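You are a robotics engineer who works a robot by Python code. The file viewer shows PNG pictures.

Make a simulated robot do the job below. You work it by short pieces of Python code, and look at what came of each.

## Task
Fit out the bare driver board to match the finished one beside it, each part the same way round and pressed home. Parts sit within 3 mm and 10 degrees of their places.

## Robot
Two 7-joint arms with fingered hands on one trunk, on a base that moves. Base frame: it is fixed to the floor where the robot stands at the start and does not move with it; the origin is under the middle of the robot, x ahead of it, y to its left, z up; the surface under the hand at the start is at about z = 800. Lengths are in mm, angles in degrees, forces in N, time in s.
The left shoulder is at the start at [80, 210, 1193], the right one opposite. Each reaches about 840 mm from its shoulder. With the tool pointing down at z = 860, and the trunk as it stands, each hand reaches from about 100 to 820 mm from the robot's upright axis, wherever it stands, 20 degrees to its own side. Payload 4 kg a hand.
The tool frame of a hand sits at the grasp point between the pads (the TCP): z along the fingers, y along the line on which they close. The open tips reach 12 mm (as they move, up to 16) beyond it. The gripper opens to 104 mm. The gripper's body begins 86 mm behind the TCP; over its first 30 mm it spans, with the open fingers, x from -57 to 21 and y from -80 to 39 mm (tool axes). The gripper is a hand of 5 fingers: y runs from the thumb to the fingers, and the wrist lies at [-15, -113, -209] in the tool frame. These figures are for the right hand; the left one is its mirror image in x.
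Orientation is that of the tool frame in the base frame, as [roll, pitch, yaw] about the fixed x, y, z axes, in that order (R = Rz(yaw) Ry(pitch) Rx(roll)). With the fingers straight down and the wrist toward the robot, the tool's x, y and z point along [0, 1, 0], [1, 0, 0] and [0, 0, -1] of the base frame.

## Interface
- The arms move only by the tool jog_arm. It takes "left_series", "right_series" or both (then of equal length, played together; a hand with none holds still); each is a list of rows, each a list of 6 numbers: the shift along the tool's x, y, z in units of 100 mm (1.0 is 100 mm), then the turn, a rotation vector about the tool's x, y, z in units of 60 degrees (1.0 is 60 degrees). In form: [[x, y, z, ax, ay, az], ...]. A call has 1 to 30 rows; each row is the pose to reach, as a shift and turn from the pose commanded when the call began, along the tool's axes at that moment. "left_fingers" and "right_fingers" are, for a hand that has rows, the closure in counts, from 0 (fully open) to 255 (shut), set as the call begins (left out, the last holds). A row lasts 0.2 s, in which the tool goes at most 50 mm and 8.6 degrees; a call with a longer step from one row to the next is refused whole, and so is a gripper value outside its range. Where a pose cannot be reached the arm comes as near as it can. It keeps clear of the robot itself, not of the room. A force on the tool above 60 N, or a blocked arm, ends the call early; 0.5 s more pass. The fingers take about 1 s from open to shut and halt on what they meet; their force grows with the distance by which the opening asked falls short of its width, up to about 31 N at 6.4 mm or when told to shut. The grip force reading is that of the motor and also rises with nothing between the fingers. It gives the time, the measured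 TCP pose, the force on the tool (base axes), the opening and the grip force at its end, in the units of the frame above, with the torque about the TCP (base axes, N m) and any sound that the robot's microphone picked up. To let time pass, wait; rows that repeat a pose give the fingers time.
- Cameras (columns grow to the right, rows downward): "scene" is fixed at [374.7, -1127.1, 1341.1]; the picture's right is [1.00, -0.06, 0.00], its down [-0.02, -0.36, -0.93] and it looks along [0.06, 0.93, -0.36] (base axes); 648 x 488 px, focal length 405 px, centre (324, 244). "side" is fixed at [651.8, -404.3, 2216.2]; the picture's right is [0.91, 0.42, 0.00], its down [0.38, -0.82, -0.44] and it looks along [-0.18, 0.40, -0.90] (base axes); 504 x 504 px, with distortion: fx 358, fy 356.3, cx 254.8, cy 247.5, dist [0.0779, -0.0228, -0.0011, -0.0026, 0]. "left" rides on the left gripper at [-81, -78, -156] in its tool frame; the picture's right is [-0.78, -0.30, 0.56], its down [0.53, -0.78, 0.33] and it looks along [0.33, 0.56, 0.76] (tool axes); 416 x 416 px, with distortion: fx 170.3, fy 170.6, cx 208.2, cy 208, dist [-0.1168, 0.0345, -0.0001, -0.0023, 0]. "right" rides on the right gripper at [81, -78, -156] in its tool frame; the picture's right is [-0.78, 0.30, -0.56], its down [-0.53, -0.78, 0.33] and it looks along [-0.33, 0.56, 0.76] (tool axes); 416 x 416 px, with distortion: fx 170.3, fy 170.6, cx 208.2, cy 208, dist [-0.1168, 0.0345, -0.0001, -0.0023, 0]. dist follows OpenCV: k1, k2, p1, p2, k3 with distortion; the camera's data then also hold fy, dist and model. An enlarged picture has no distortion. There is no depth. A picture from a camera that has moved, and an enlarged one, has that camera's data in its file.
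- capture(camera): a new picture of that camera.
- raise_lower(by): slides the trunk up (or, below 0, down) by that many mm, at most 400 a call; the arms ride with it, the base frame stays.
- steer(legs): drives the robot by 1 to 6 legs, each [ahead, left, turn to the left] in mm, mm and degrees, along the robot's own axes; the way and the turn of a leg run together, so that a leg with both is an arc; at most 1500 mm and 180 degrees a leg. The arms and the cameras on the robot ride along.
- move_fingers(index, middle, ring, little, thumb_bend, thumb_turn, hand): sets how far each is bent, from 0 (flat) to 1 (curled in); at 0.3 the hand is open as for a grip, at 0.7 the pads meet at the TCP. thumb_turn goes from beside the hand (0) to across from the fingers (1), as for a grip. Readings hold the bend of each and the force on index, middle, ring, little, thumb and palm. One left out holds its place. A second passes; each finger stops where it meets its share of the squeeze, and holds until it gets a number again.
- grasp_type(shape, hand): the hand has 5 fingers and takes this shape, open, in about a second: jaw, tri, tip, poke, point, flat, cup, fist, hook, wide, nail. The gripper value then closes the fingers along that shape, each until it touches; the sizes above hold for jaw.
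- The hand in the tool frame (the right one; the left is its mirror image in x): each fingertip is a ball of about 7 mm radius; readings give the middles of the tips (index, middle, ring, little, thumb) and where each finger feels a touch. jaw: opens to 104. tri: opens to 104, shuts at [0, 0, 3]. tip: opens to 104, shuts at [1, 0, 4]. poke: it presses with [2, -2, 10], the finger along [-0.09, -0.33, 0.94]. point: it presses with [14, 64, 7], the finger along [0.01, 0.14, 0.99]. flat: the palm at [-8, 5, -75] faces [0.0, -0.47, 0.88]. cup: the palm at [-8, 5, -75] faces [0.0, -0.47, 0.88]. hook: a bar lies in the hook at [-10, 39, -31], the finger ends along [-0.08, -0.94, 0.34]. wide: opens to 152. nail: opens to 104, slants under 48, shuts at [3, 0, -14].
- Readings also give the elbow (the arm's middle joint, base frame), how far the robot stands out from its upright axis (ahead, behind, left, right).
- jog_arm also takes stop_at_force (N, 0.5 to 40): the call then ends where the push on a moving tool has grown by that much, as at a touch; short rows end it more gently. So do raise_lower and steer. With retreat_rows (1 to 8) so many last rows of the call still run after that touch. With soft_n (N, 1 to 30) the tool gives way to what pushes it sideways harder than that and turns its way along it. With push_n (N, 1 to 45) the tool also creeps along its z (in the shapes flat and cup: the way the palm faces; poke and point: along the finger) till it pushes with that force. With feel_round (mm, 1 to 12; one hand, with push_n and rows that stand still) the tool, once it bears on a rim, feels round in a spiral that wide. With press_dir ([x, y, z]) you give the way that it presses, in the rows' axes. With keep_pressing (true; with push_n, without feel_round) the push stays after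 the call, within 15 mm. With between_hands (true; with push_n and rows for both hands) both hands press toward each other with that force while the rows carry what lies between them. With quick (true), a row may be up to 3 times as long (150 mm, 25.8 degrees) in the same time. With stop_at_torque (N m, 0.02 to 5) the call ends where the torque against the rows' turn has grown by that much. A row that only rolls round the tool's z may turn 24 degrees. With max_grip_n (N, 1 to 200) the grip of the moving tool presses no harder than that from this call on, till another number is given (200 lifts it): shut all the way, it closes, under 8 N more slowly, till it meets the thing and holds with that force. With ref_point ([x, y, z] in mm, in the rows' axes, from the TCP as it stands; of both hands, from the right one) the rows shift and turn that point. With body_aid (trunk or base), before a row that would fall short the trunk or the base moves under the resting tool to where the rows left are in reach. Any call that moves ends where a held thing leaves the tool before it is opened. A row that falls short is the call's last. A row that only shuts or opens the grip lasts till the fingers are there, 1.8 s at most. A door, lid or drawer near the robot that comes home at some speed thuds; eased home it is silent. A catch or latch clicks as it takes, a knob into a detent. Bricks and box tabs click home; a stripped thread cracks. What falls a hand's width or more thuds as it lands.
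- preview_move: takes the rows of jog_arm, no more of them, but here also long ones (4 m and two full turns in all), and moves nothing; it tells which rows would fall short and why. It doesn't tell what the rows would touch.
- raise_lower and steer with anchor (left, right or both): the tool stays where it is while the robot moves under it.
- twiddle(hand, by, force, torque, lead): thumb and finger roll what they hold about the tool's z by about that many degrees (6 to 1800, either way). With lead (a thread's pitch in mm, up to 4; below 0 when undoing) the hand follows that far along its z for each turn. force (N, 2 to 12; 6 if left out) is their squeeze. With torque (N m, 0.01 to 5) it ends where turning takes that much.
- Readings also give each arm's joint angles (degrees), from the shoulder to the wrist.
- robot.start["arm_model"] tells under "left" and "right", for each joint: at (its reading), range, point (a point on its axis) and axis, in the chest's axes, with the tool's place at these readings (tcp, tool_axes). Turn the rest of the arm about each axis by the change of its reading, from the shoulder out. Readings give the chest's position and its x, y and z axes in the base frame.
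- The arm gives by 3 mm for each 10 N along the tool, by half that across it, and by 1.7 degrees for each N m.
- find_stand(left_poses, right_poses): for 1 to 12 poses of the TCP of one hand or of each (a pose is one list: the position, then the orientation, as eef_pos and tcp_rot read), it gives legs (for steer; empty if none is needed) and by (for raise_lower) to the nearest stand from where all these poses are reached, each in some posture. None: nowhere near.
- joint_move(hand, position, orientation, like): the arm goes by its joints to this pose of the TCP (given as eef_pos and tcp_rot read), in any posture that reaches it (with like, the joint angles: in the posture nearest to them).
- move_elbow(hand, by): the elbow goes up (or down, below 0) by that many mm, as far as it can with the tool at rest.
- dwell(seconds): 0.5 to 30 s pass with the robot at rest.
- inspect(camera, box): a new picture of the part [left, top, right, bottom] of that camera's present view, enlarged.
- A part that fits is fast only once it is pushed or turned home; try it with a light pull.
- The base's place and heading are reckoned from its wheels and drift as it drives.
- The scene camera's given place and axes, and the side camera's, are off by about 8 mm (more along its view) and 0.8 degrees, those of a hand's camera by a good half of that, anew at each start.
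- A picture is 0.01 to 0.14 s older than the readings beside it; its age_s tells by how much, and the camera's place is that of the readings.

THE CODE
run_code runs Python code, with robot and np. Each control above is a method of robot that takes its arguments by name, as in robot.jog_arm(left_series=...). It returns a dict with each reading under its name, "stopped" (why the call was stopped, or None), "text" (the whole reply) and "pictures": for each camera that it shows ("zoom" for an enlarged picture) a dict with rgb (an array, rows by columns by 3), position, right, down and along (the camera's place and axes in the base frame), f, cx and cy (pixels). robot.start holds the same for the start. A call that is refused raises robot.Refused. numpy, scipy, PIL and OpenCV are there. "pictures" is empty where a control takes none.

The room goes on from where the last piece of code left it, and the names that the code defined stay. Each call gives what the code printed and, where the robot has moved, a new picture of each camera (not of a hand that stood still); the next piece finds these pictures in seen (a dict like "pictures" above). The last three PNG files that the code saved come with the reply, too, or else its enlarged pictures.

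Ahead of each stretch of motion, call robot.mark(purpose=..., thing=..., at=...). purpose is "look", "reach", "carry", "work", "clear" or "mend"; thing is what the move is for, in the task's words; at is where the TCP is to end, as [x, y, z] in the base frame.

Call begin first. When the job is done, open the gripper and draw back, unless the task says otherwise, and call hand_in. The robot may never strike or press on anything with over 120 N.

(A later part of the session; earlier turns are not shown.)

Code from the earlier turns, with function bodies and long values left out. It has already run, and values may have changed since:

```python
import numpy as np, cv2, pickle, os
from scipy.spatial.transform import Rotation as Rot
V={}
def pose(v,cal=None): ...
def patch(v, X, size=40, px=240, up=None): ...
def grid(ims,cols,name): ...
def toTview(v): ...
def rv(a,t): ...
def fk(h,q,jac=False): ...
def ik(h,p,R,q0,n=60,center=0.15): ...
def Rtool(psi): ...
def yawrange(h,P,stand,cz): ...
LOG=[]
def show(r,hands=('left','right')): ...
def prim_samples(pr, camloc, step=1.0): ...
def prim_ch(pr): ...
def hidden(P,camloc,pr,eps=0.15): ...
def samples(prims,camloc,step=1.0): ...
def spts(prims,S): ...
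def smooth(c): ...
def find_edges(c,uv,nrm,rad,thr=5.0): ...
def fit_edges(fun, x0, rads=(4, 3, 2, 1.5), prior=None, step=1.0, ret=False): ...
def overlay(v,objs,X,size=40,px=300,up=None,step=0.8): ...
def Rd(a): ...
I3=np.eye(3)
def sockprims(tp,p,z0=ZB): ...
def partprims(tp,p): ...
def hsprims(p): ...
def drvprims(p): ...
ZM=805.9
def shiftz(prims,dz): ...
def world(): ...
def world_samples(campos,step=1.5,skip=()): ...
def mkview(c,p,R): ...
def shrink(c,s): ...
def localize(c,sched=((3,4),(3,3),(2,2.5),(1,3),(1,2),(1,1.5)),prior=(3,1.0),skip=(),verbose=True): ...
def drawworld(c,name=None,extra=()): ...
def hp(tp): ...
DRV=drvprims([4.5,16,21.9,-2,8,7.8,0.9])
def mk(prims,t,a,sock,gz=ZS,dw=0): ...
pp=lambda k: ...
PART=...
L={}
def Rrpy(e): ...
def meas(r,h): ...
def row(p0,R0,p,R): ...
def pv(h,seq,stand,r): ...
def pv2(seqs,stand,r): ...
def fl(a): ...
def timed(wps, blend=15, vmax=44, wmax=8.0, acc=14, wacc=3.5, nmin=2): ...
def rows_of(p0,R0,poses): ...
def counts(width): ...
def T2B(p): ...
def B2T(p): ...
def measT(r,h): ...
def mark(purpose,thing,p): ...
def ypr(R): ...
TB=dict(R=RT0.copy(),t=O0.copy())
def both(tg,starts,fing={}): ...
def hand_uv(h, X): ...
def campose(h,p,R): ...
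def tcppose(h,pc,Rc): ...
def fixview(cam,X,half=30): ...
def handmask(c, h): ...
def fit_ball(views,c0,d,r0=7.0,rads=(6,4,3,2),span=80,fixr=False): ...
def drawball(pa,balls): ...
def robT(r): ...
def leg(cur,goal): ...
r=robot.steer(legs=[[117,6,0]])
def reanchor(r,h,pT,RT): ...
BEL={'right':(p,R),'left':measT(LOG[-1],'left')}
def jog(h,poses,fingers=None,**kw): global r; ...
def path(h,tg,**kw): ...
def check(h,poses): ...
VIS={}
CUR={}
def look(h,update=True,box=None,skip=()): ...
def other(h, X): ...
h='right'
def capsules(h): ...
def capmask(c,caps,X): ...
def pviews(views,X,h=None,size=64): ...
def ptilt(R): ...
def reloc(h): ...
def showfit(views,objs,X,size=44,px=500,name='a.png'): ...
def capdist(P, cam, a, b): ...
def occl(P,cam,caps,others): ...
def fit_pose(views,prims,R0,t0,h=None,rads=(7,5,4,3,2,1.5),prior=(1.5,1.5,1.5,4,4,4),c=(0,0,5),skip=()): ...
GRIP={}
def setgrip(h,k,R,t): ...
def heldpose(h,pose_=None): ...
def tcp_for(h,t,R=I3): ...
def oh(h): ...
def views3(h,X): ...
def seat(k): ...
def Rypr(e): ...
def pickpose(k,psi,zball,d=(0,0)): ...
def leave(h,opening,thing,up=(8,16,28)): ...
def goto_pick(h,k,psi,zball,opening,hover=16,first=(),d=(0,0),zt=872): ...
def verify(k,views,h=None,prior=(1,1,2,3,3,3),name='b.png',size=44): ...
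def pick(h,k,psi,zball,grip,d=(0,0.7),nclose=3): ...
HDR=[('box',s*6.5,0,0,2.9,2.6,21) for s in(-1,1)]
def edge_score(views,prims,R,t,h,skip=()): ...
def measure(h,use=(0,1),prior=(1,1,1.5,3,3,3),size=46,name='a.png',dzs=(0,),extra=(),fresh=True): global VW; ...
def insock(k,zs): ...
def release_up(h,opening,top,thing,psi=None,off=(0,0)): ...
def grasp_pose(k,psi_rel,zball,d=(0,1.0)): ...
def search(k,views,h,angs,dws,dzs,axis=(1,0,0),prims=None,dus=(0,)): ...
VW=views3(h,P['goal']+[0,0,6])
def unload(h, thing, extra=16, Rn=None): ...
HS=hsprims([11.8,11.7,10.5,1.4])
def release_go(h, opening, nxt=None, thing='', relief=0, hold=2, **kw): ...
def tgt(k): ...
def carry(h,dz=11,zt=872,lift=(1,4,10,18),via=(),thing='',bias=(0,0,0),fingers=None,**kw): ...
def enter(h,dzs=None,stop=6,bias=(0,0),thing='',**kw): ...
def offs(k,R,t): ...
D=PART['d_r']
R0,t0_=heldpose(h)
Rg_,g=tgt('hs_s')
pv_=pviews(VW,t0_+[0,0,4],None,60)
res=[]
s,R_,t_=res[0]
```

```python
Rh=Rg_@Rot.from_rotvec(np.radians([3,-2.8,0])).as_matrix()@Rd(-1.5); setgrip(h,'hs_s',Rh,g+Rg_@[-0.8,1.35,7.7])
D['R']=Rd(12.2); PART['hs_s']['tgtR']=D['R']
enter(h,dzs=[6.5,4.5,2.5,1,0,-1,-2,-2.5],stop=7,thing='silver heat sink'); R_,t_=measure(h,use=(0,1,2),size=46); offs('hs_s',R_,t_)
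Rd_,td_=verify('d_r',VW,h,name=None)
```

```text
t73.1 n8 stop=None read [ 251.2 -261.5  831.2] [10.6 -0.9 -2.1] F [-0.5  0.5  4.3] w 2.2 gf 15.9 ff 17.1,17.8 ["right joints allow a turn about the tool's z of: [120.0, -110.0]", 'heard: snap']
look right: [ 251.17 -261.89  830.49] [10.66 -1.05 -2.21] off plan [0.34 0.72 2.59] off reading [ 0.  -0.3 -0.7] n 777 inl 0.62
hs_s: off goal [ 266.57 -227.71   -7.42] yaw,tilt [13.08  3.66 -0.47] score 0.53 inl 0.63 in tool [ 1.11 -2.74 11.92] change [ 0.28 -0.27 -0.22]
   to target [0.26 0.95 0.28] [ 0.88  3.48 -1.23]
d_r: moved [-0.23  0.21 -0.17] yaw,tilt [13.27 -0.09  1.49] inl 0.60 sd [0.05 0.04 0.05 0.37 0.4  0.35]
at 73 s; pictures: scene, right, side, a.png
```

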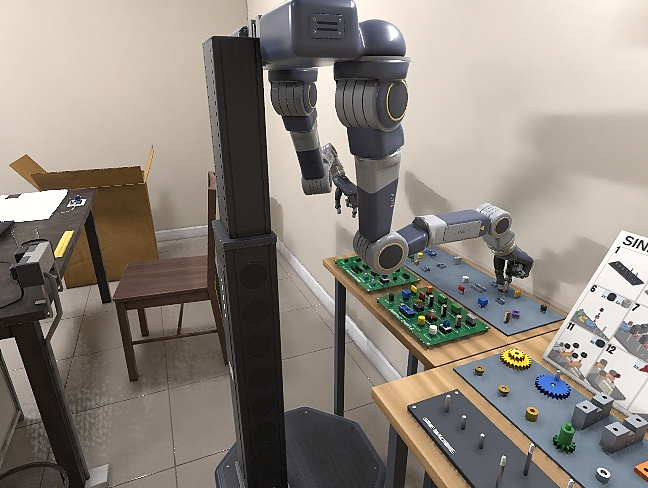

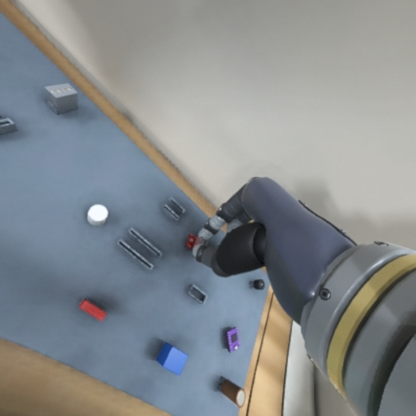

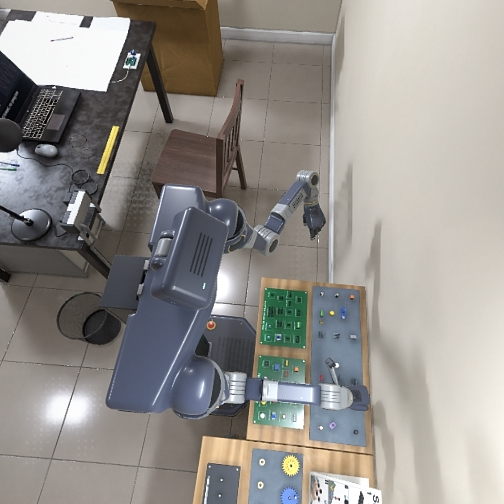

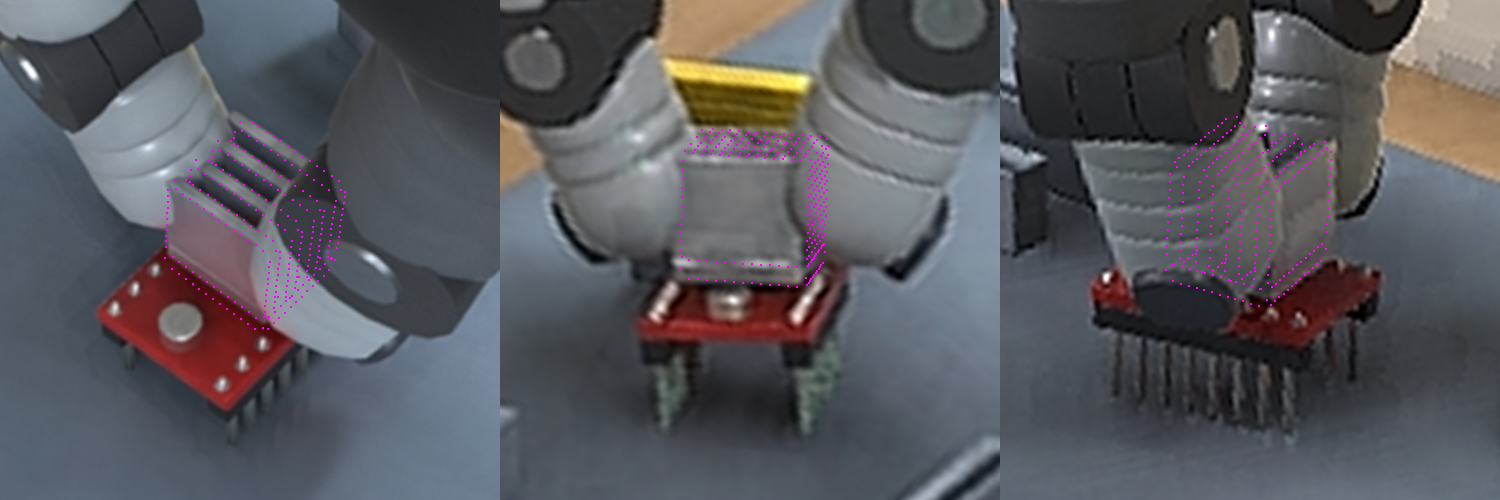

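```python
HSOCC=[('box',0,-2,5.4,17.2,11.7,10.5,'occ')]
D['full']=[DRV[0],DRV[2]]+HDR+HSOCC; D['state']='held'; PART['hs_s']['state']='held'
setgrip(h,'d_r',Rd(12.8),np.array([247.9,-260.6,812.7]))
carry(h,dz=11.5,zt=880,lift=(3,7,13,21),thing='red elbow driver',bias=(-0.8,-1.3,0)); R_,t_=measure(h,use=(0,1,2),size=46,dzs=(0,1,-1))
```

```text
t76.7 n16 stop=None read [-15.3 -34.9 851.6] [-1.9 -0.7 -2.2] F [0.3 0.1 0.1] w 2.2 gf 15.6 ff 16.9,16.9 ["right joints allow a turn about the tool's z of: [130.0, -260.0]"]
look right: [-14.19 -33.31 851.49] [-1.9  -0.69 -2.12] off plan [1.71 1.97 1.71] off reading [ 1.1  1.6 -0.1] n 2274 inl 0.71
d_r: off goal [ 0.97  0.33 12.76] yaw,tilt [ 0.81 -2.47  4.23] score 0.52 inl 0.74 in tool [ 2.21 -3.12 18.12] change [-0.34  0.18  0.48]
at 77 s; pictures: scene, right, side, a.png
```

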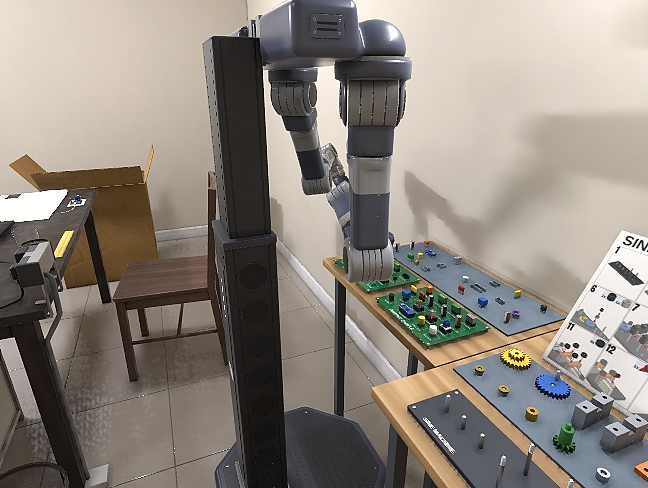

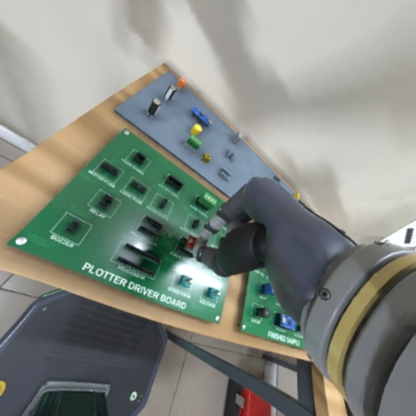

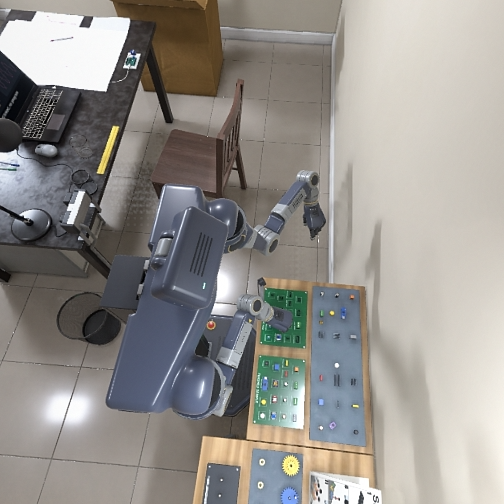

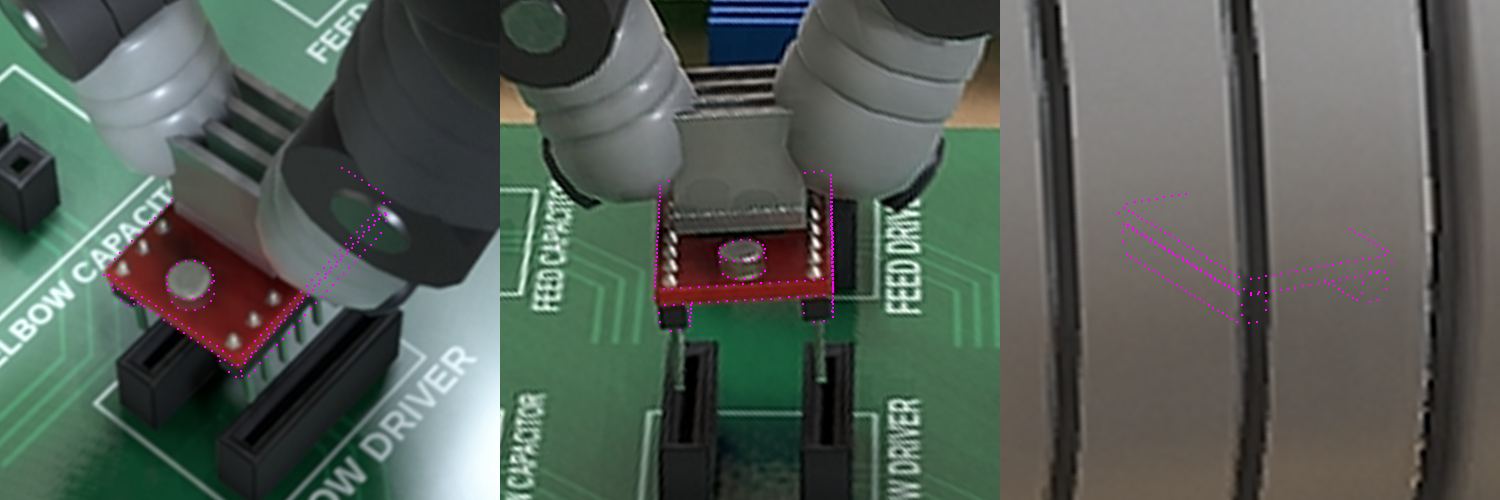

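```python
def settle(h,dz=8.5,thing='',bias=(0,0)):
    k=GRIP[h][0]; Rg_,g=tgt(k); z0=(heldpose(h)[1]-g)[2]
    ps=[tcp_for(h,g+[bias[0],bias[1],z],Rg_) for z in((z0+dz)/2+0.5,dz)]; mark('carry',thing,ps[-1][0]); jog(h,ps); look(h)
R_,t_=measure(h,use=(0,1),fresh=False)
settle(h,8.7,'red elbow driver'); R_,t_=measure(h,use=(0,1))
```

```text
d_r: off goal [ 0.97  0.31 12.77] yaw,tilt [ 0.87 -2.6   4.41] score 0.74 inl 0.76 in tool [ 2.2  -3.11 18.12] change [-0.01  0.   -0.01]
t77.6 n2 stop=None read [-17.2 -35.1 846.4] [-3.1 -5.   0.7] F [ 0.6 -0.1 -0.1] w 2.2 gf 15.9 ff 16.9,16.9 ["right joints allow a turn about the tool's z of: [130.0, -280.0]"]
look right: [-16.97 -33.98 847.06] [-3.02 -4.9   0.85] off plan [-0.37  0.49 -0.43] off reading [0.2 1.1 0.7] n 2407 inl 0.69
d_r: off goal [-0.38  0.48  8.15] yaw,tilt [0.34 0.12 0.43] score 0.72 inl 0.75 in tool [ 2.12 -3.1  18.25] change [-0.08  0.01  0.13]
at 78 s; pictures: scene, right, side, a.png
```

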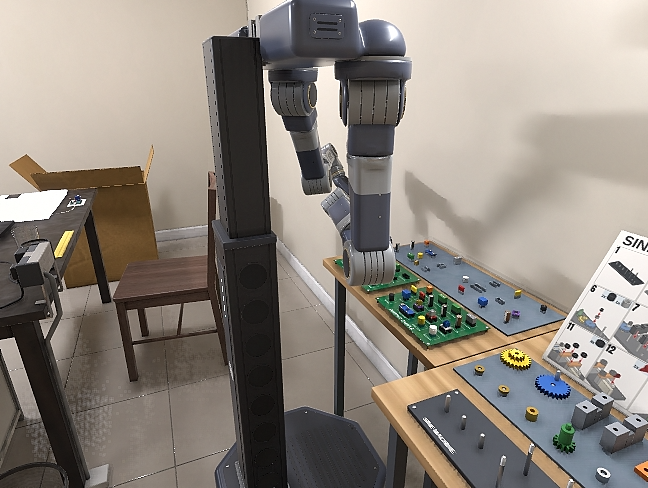

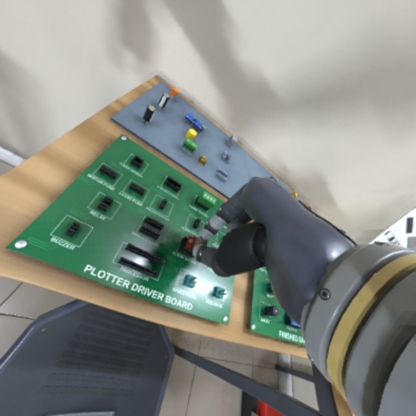

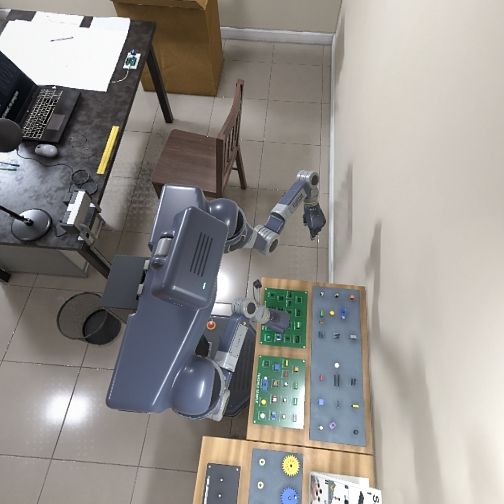

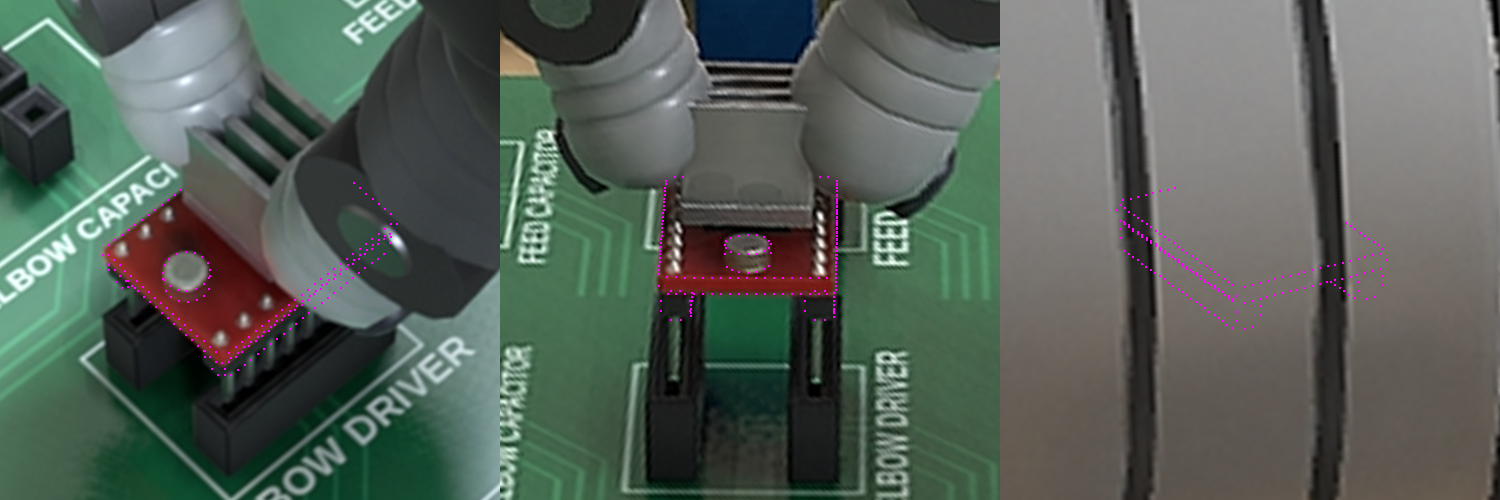

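```python
enter(h,dzs=[7.5,6,4.5,3.5],thing='red elbow driver'); R_,t_=measure(h,use=(0,1),extra=insock('d_r',(4,5,6)))
```

```text
t78.6 n4 stop=None read [-18.2 -36.6 844.6] [-3.6 -5.4  0.7] F [-0.7 -0.3  3.4] w 2.6 gf 16.2 ff 17.2,17.3 ["right joints allow a turn about the tool's z of: [130.0, -280.0]"]
look right: [-17.16 -36.06 844.39] [-3.49 -5.34  0.68] off plan [-0.41 -1.63  1.97] off reading [ 1.1  0.6 -0.2] n 2403 inl 0.67
d_r: off goal [-0.33 -0.37  6.13] yaw,tilt [-2.    3.2  -0.73] score 0.74 inl 0.72 in tool [ 3.4  -3.04 17.6 ] change [ 1.29  0.06 -0.64]
at 79 s; pictures: scene, side, a.png
```

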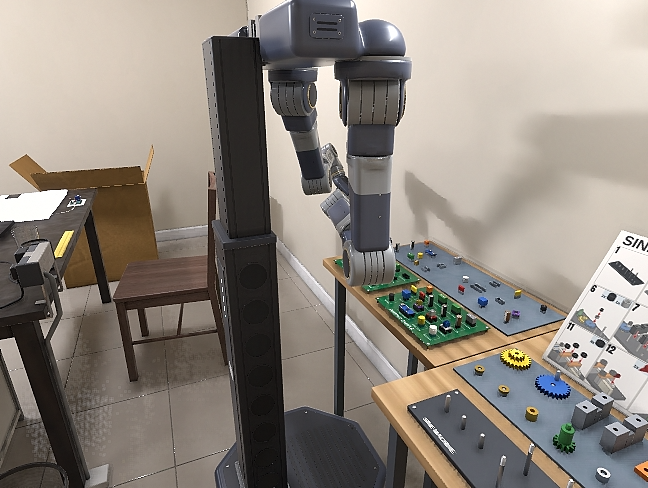

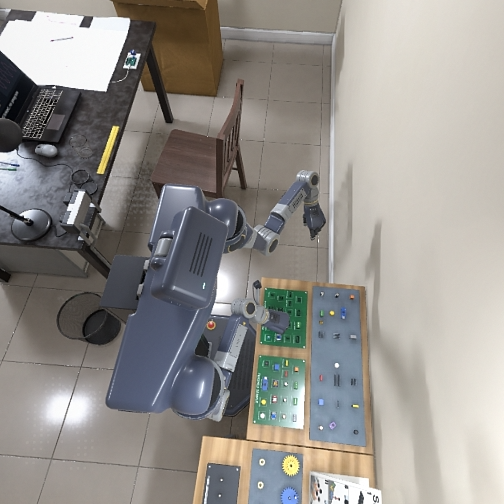

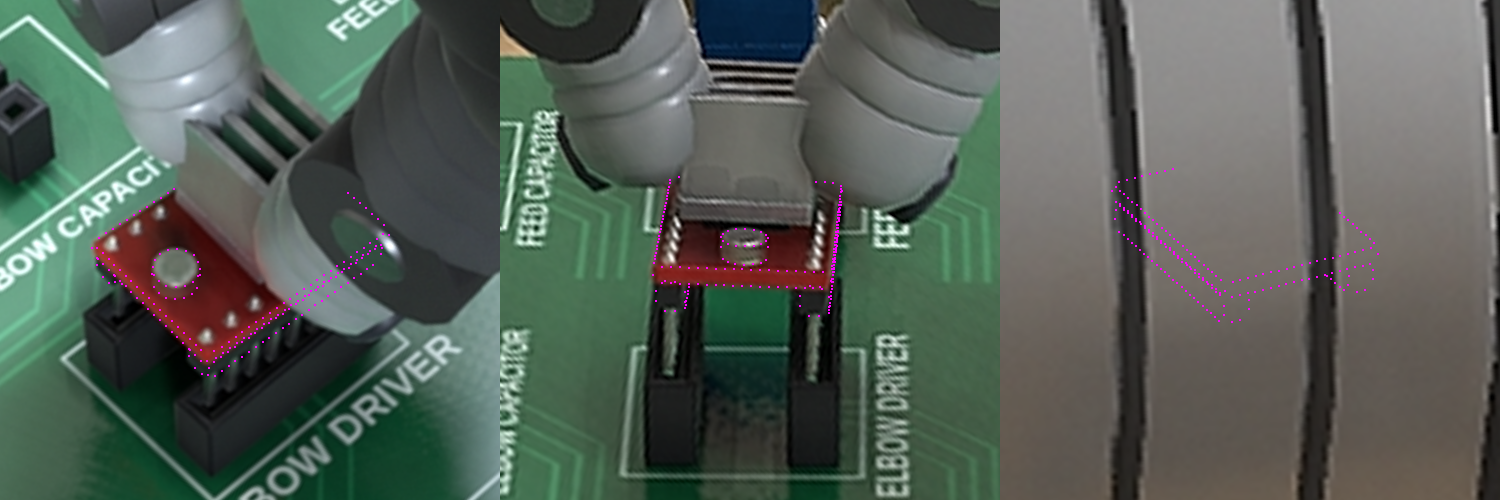

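```python
def press(h,F=20,grip=24,shift=(0,0),yaw=0,n=6,thing=''):
    p,R=BEL[h]; p2=p+[shift[0],shift[1],0]; R2=Rd(yaw)@R; mark('work',thing,VIS[h][0]-[0,0,6])
    jog(h,[(p2,R2)]*n,push_n=F,max_grip_n=grip,fingers=255,press_dir=fl(R.T@[0,0,-1])); look(h,update=False)
press(h,20,24,(0,1.3),1.0,n=7,thing='red elbow driver'); R_,t_=measure(h,use=(0,1),extra=insock('d_r',(0,1.5,3)))
```

```text
t80.4 n7 stop=None read [-17.6 -34.  834.6] [-2.7 -6.1  0.9] F [-0.8 -2.6 17.7] w 2.3 gf 23.8 ff 26.5,27.8 ["right joints allow a turn about the tool's z of: [120.0, -270.0]", 'heard: snap']
look right: [-16.53 -33.26 834.93] [-2.68 -6.08  0.92] off plan [ 0.21 -0.13 -7.5 ] off reading [1.1 0.7 0.3] n 2275 inl 0.68
d_r: off goal [-0.17  0.6  -0.75] yaw,tilt [1.12 1.82 0.69] score 0.68 inl 0.74 in tool [ 1.55 -3.32 14.93] change [-1.85 -0.28 -2.67]
at 80 s; pictures: scene, right, side, a.png
```

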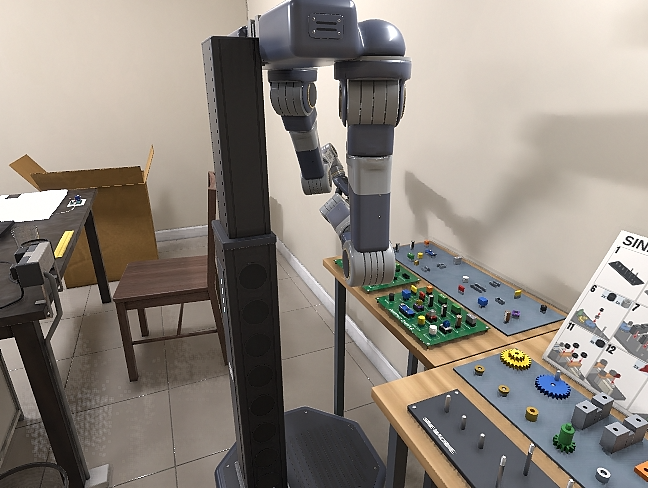

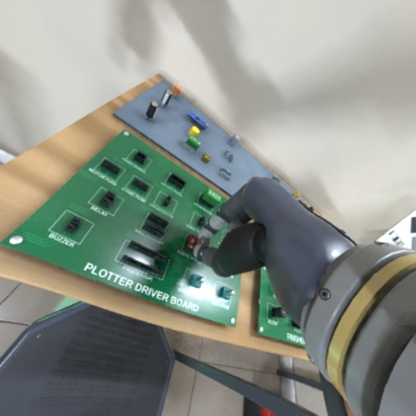

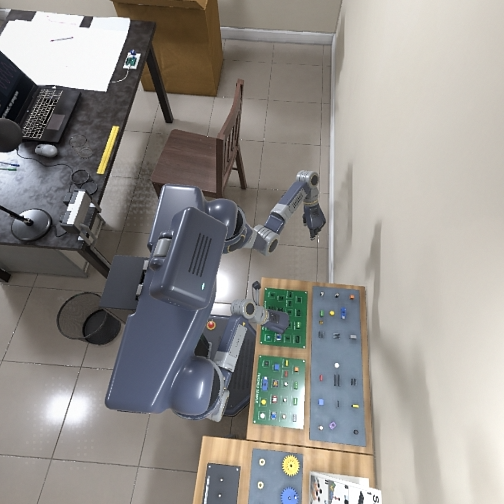

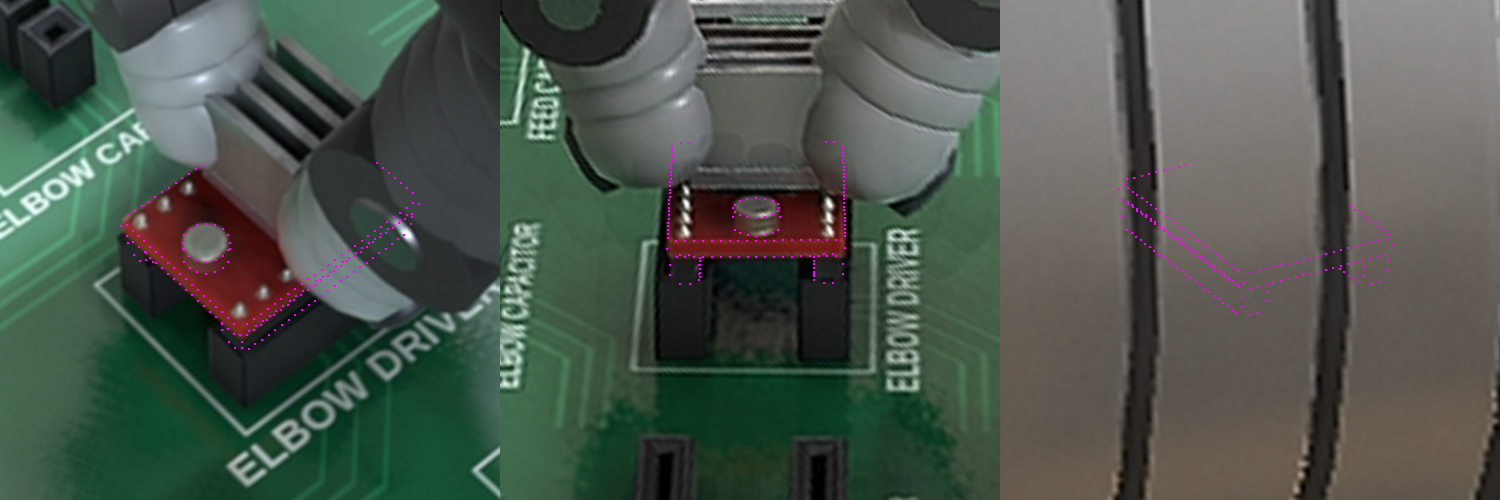

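```python
def after_press(h):
    F=abs((TB['R'].T@np.array(LOG[-1][h+'_force']))[2]); p,R=BEL[h]; BEL[h]=(np.r_[p[:2],VIS[h][0][2]-0.47*F],R); return 0.42*F
def final(k,extra=(),name='b.png'):
    g=PART[k]['goal']; vs=[reloc(oh(h)),fixview('scene',g),fixview('side',g)]
    for kk in(k,)+tuple(extra): verify(kk,vs,name=None)
    z=6; sv=fixview('scene',g+[0,-270,0])
    grid([patch(vs[1],g+[0,0,z],40,400),patch(sv,g+[0,-270,z],40,400),patch(vs[0],g+[0,0,z],40,400),patch(vs[2],g+[0,0,z],40,400)],4,name); return vs
for k in('d_r','hs_s'): seat(k); PART[k].pop('tgt',None); PART[k].pop('tgtR',None)
rel=after_press(h); release_go(h,22,('hs_g',13.4,9.2),'gold heat sink',relief=rel,hold=3,hover=17)
vs=final('d_r',('hs_s',))
verify('hs_g',[CUR[h],vs[0]],h,name='a.png',size=50,prior=(1,1,.3,1,1,3));
```

```text
t83.6 n14 stop=None read [144.2 -11.9 834.8] [13.3 -0.1 -0.4] F [ 0.1 -0.6 -0.1] w 23.6 gf 0.2 ff 0.0,0.0 ["right joints allow a turn about the tool's z of: [90.0, -130.0]"]
look right: [145.28 -11.83 835.85] [13.3   0.08 -0.49] off plan [ 0.98 -3.13  0.35] off reading [1.1 0.1 1. ] n 1255 inl 0.65
d_r: moved [-0.01 -0.06 -0.61] yaw,tilt [ 1.54 -0.29 -0.15] inl 0.81 sd [0.04 0.13 0.04 0.39 0.48 0.34]
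hs_s: moved [-0.14  0.21  0.01] yaw,tilt [0.64 0.7  0.6 ] inl 0.77 sd [0.03 0.06 0.02 0.39 0.31 0.38]
hs_g: moved [-0.4  -0.05  0.03] yaw,tilt [103.2   -0.63   2.08] inl 0.66 sd [0.06 0.05 0.11 0.4  0.31 0.26]
at 84 s; pictures: scene, right, side, b.png, a.png
```

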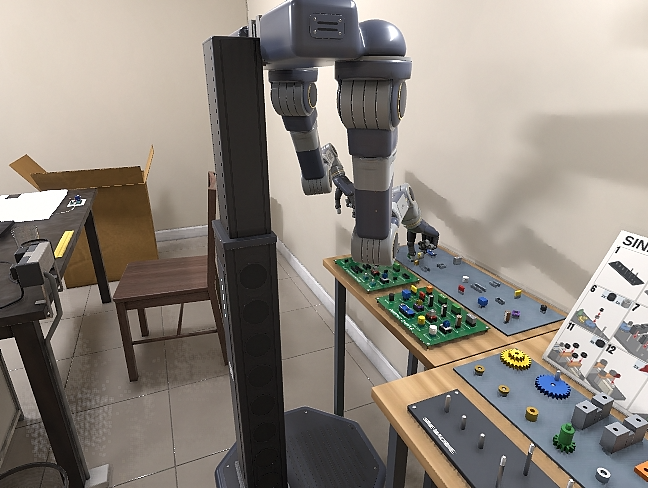

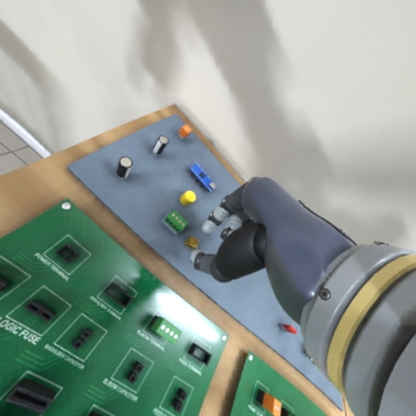

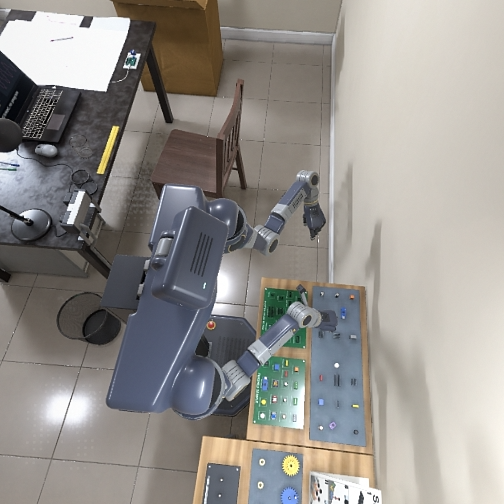

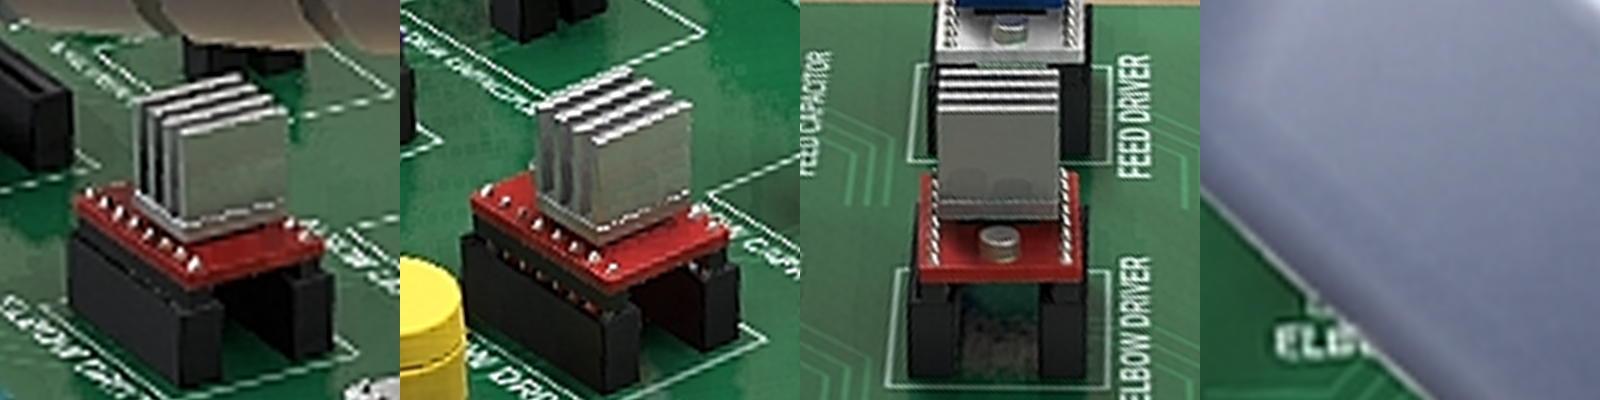

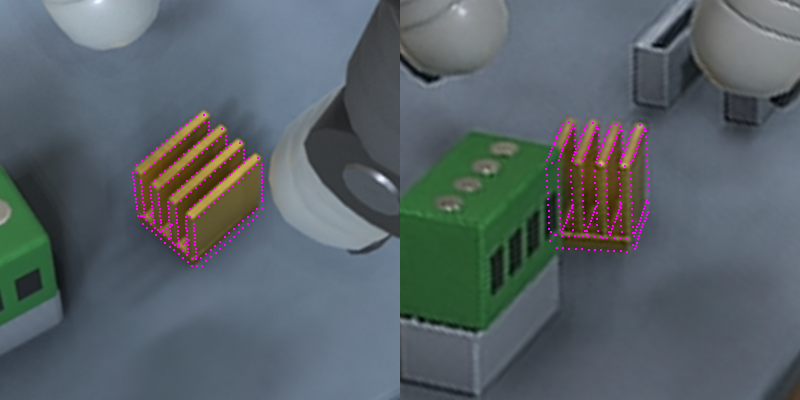

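```python
mark('reach','gold heat sink',pickpose('hs_g',13.3,9.0)[0])
pick(h,'hs_g',13.3,9.0,16,d=(0.0,1.0),nclose=4); R_,t_=measure(h,use=(0,1),size=36,name='b.png')
D=PART['d_p']; PART['hs_g']['tgt']=D['t']+D['R']@[0,-2,5.4]; PART['hs_g']['tgtR']=D['R']
carry(h,dz=8,zt=866,lift=(1,4,10),thing='gold heat sink'); R_,t_=measure(h,use=(0,1,2),size=46); offs('hs_g',R_,t_)
Rd_,td_=verify('d_p',VW,h,name=None); print(r['stands out'])
```

```text
t84.8 n4 stop=None read [144.   -7.9 819. ] [13.2 -0.2 -0.1] F [-0.7 -0.1  0.4] w 23.6 gf 0.0 ff 0.1,0.0 ["right joints allow a turn about the tool's z of: [90.0, -130.0]"]
look right: [143.94  -7.51 819.09] [13.32 -0.14 -0.14] off plan [-1.34  0.96  0.79] off reading [-0.1  0.4  0.1] n 1090 inl 0.66
t86.1 n4 stop=None read [144.4  -9.7 818.3] [13.2 -0.2 -0.1] F [-0.3  0.5  0.2] w 6.6 gf 15.9 ff 14.9,14.9 ["right joints allow a turn about the tool's z of: [90.0, -130.0]"]
look right: [145.39  -8.94 818.54] [13.29 -0.15 -0.14] off plan [ 0.12 -0.47  0.24] off reading [1.  0.8 0.2] n 1082 inl 0.65
[2.0, 8.1, 3.7] [0.4, -11.0, 2.0]
hs_g: off goal [162.12 -26.6  -20.16] yaw,tilt [102.61   3.18  -0.04] score 0.49 inl 0.50 in tool [ 0.65 -1.2  12.79] change [ 0.14 -0.16  0.16]
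t89.7 n16 stop=None read [ 186.9 -361.7  835.2] [42.1  0.5 -2.9] F [ 0.6 -0.4  0. ] w 5.9 gf 16.5 ff 14.7,14.6 ["right joints allow a turn about the tool's z of: [220.0, -130.0]"]
look right: [ 186.95 -362.07  835.93] [42.25  0.55 -2.73] off plan [-2.25 -1.23 -3.06] off reading [ 0.  -0.4  0.7] n 1284 inl 0.58
hs_g: off goal [ 202.96 -381.25   -2.3 ] yaw,tilt [131.64  -1.36   2.47] score 0.64 inl 0.69 in tool [ 1.05 -2.15 12.31] change [ 0.4  -0.95 -0.47]
   to target [1.12 3.42 5.4 ] [-0.26  2.75 -0.64]
d_p: moved [ 0.07 -0.08 -0.07] yaw,tilt [131.62  -0.2   -0.29] inl 0.67 sd [0.05 0.04 0.04 0.36 0.4  0.33]
[540.0, 270.0, 646.0, 381.0]
at 90 s; pictures: scene, right, side, b.png, a.png
```

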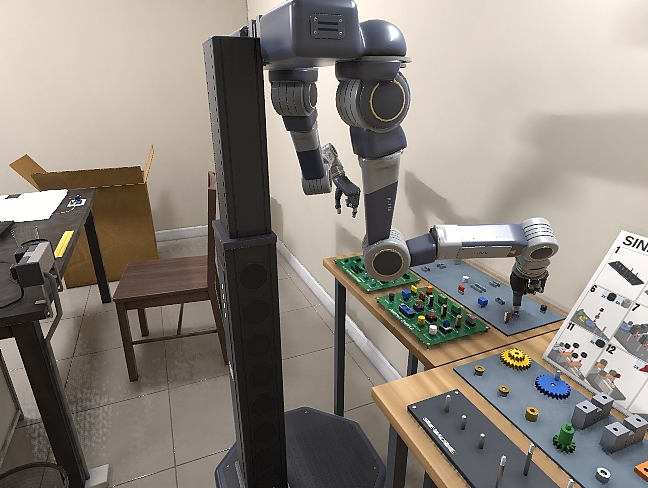

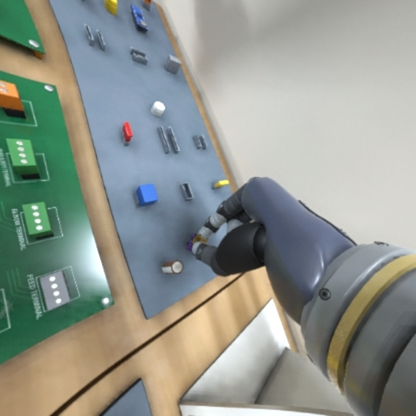

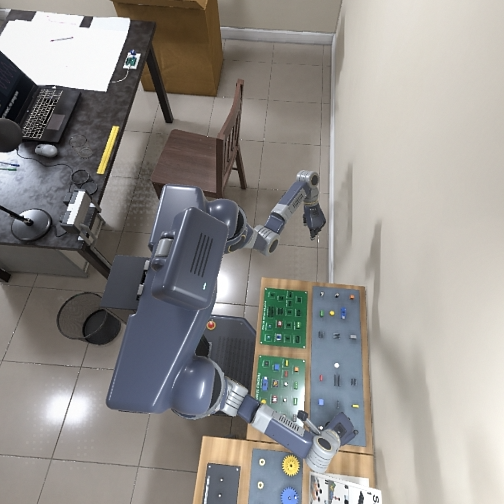

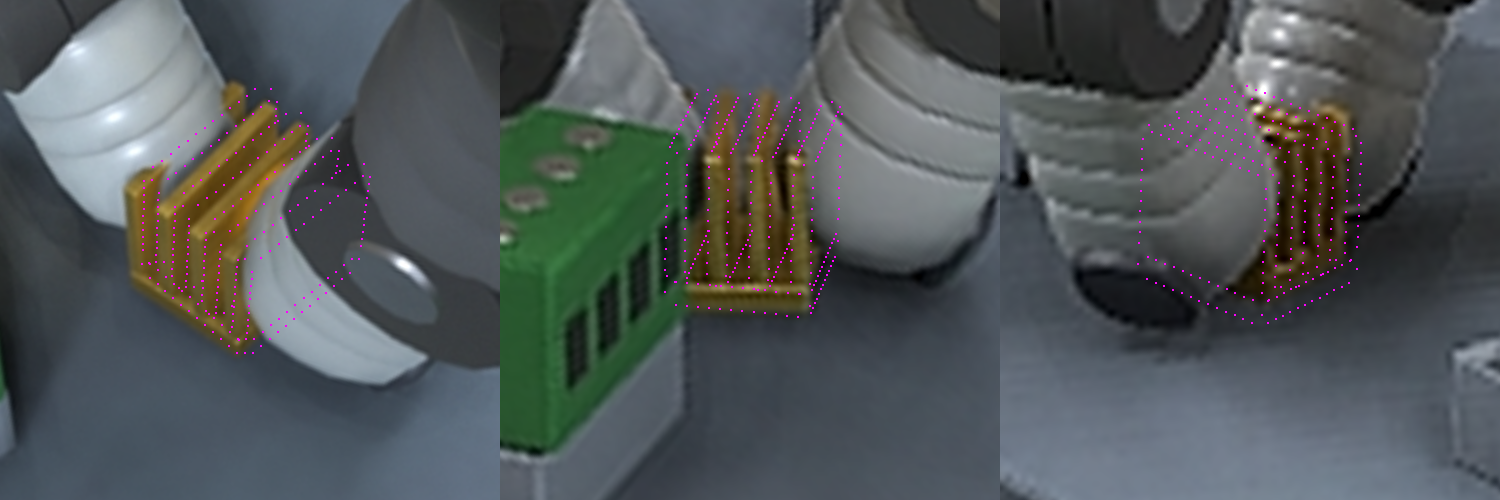

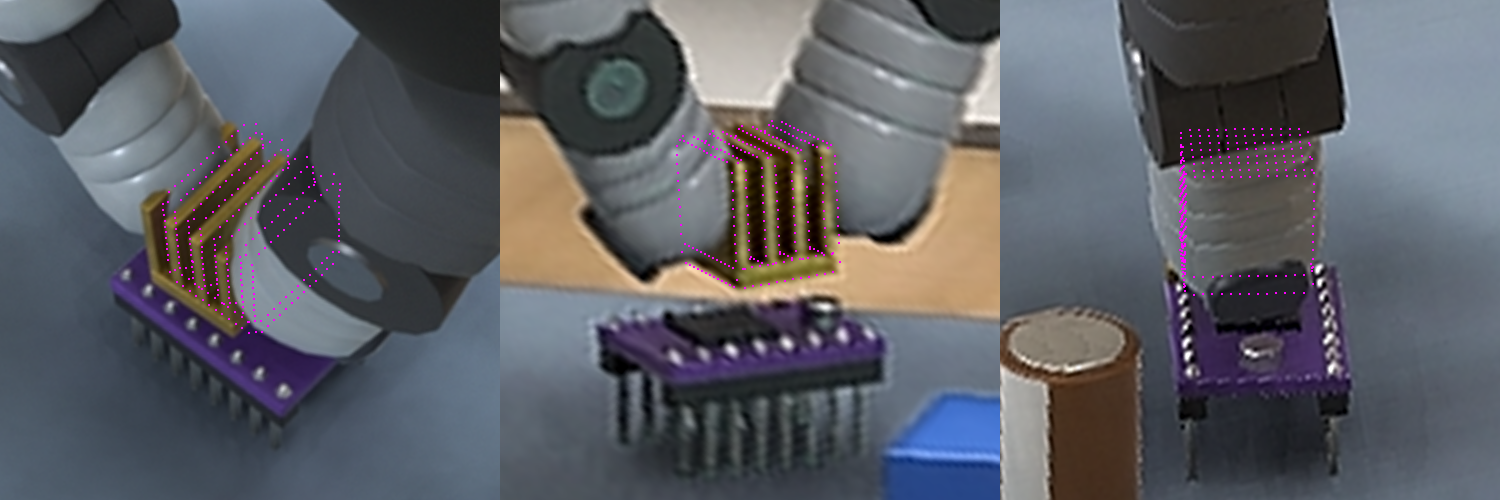

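```python
insts=[(v,Rd(80.2),[251.1,-144,ZM]) for v in(V['close2'],V['close1'],L['Tleft0'],L['Tscene0'])]+[(v,Rd(103.3),[144.2,-8.7,ZM]) for v in(L['Tleft0'],L['Tscene0'],L['Tright0'])]+[(V['close1'],I3,[-18,w-272,825.9]) for w in(20,-32,-84)]
for p0 in([11.5,12,10,1.2],[11.8,11.7,10.5,1.4]):
    x=fit_edges(lambda x:[(v,hsprims(x),R,np.array(t,float)) for v,R,t in insts],p0,rads=(2,1.5,1.5),prior=[1,1,1,.3],step=0.6); print(x.round(2))
HS=hsprims([11.5,11.9,10.0,1.25])
def multi(h,prims,shifts,tilts=((0,0),),views=None,size=30,prior=(.7,.7,1,2,2,2)):
    k=GRIP[h][0]; R0,t0=heldpose(h); views=views or VW; pv_=pviews(views,t0+[0,0,4],None,60); res=[]
    for s_ in shifts:
        for a,b in tilts:
            Ra=R0@Rot.from_rotvec(np.radians([a,b,0])).as_matrix(); ta=t0+R0@(np.array(s_,float)+[0,0,6])-Ra@[0,0,6]
            R,t,inl,sd=fit_pose(pv_,prims,Ra,ta,h,rads=(2.5,2,1.5),prior=prior); res.append((edge_score(pv_,prims,R,t,h),R,t))
    res.sort(key=lambda a:-a[0])
    for s,R,t in res[:4]: print(round(s,3),end=''); offs(k,R,t)
    s,R,t=res[0]; showfit(VW,[(prims,R,t)],t+[0,0,3],size,500); return R,t
for k in('hs_b','hs_g','hs_s'): PART[k]['prims']=HS
R_,t_=multi(h,HS,[(du,dw,dz) for du in(-.8,0) for dw in(-1.4,-.7,0) for dz in(-.6,0)],((0,0),(-3,0)))
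```

```text
[12.07 11.75 10.    1.18]
[12.06 11.75 10.    1.19]
0.663   to target [0.99 3.25 5.42] [0.56 2.02 0.01]
0.659   to target [1.   3.19 5.36] [ 0.94  1.7  -0.16]
0.657   to target [0.92 3.17 5.53] [0.48 1.13 0.71]
0.645   to target [1.03 3.33 5.26] [ 0.7  2.8 -0.4]
at 90 s; pictures: a.png
```

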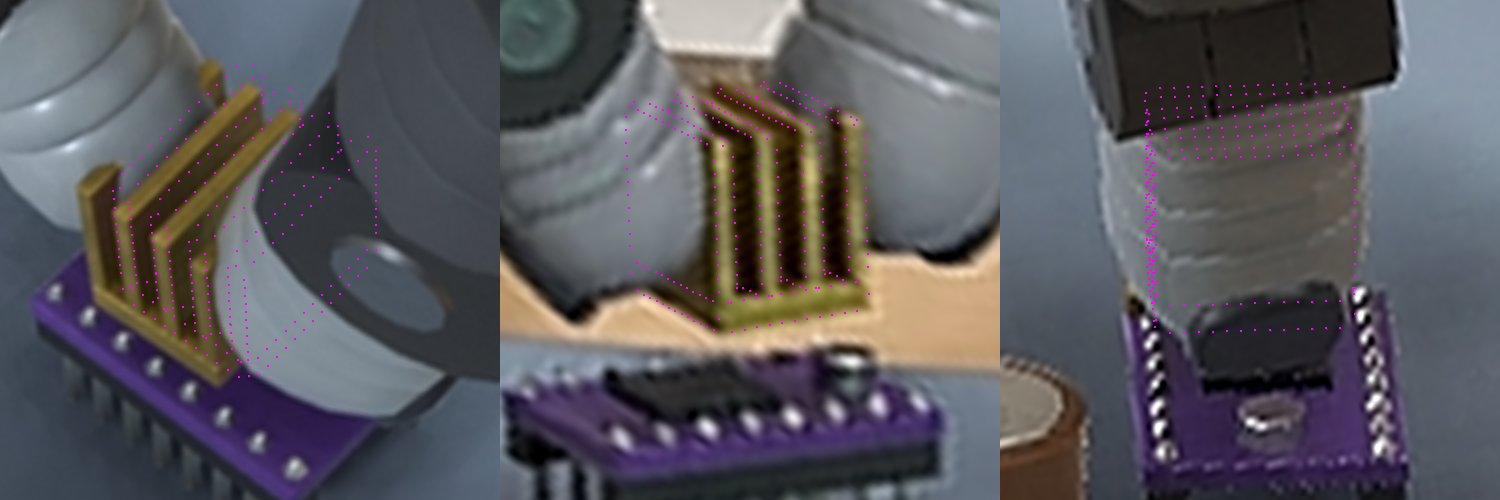

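```python
HS=hsprims([12.0,11.8,10.0,1.2])
for k in('hs_b','hs_g','hs_s'): PART[k]['prims']=HS
R0,t0_=heldpose(h); los=pose(VW[1])[0]-t0_; los/=np.linalg.norm(los)
R_,t_=multi(h,HS,[R0.T@(los*a+[0,0,b]) for a in(1,1.7,2.4,3.1,3.8) for b in(-.7,0)],((0,0),(-3,0)))
```

```text
0.726   to target [2.71 2.37 6.01] [0.48 2.69 1.66]
0.725   to target [2.69 2.35 6.03] [0.52 2.61 1.7 ]
0.725   to target [2.69 2.37 6.03] [0.49 2.7  1.67]
0.723   to target [2.69 2.39 6.03] [0.47 2.81 1.7 ]
at 90 s; pictures: a.png
```

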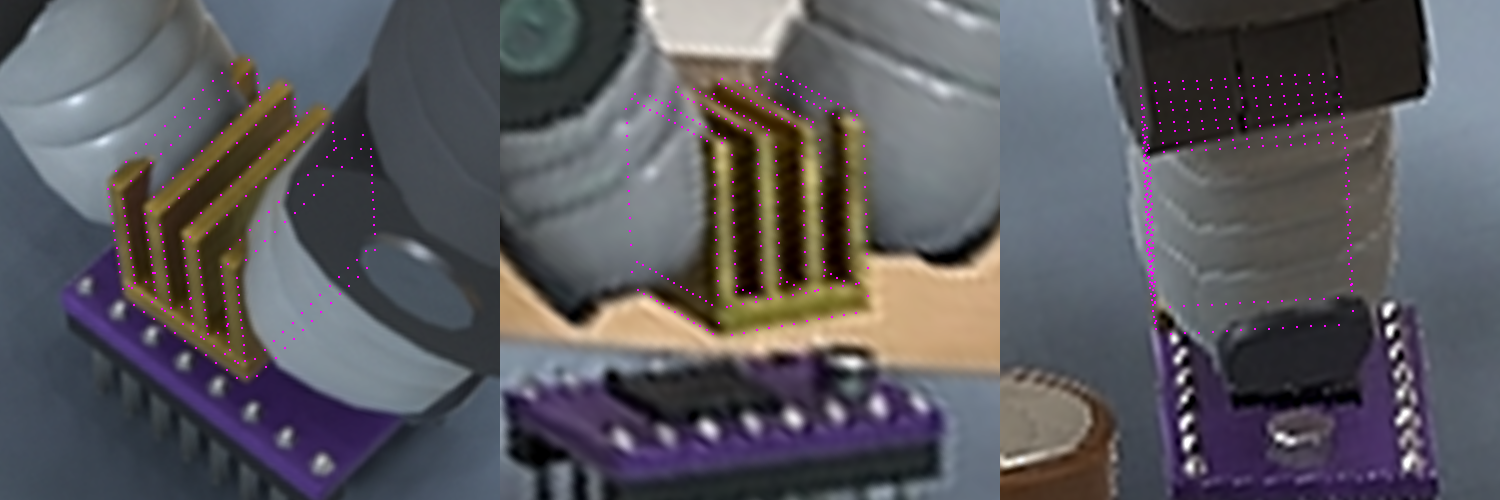

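```python
setgrip(h,'hs_g',R_,t_); settle(h,2.8,'gold heat sink'); VW=views3(h,heldpose(h)[1]); R_,t_=multi(h,HS,[(0,0,0)]); setgrip(h,'hs_g',R_,t_)
```

```text
t90.5 n2 stop=None read [ 190.7 -362.5  833.1] [42.  -2.1 -1.6] F [-0.6 -0.2 -0.5] w 5.9 gf 15.6 ff 14.6,14.6 ["right joints allow a turn about the tool's z of: [230.0, -130.0]"]
look right: [ 190.34 -362.76  833.22] [42.21 -2.12 -1.53] off plan [0.01 0.37 0.52] off reading [-0.4 -0.2  0.1] n 1280 inl 0.58
0.731   to target [ 0.37 -0.22  3.26] [-1.    0.01  0.34]
at 91 s; pictures: scene, right, side, a.png
```

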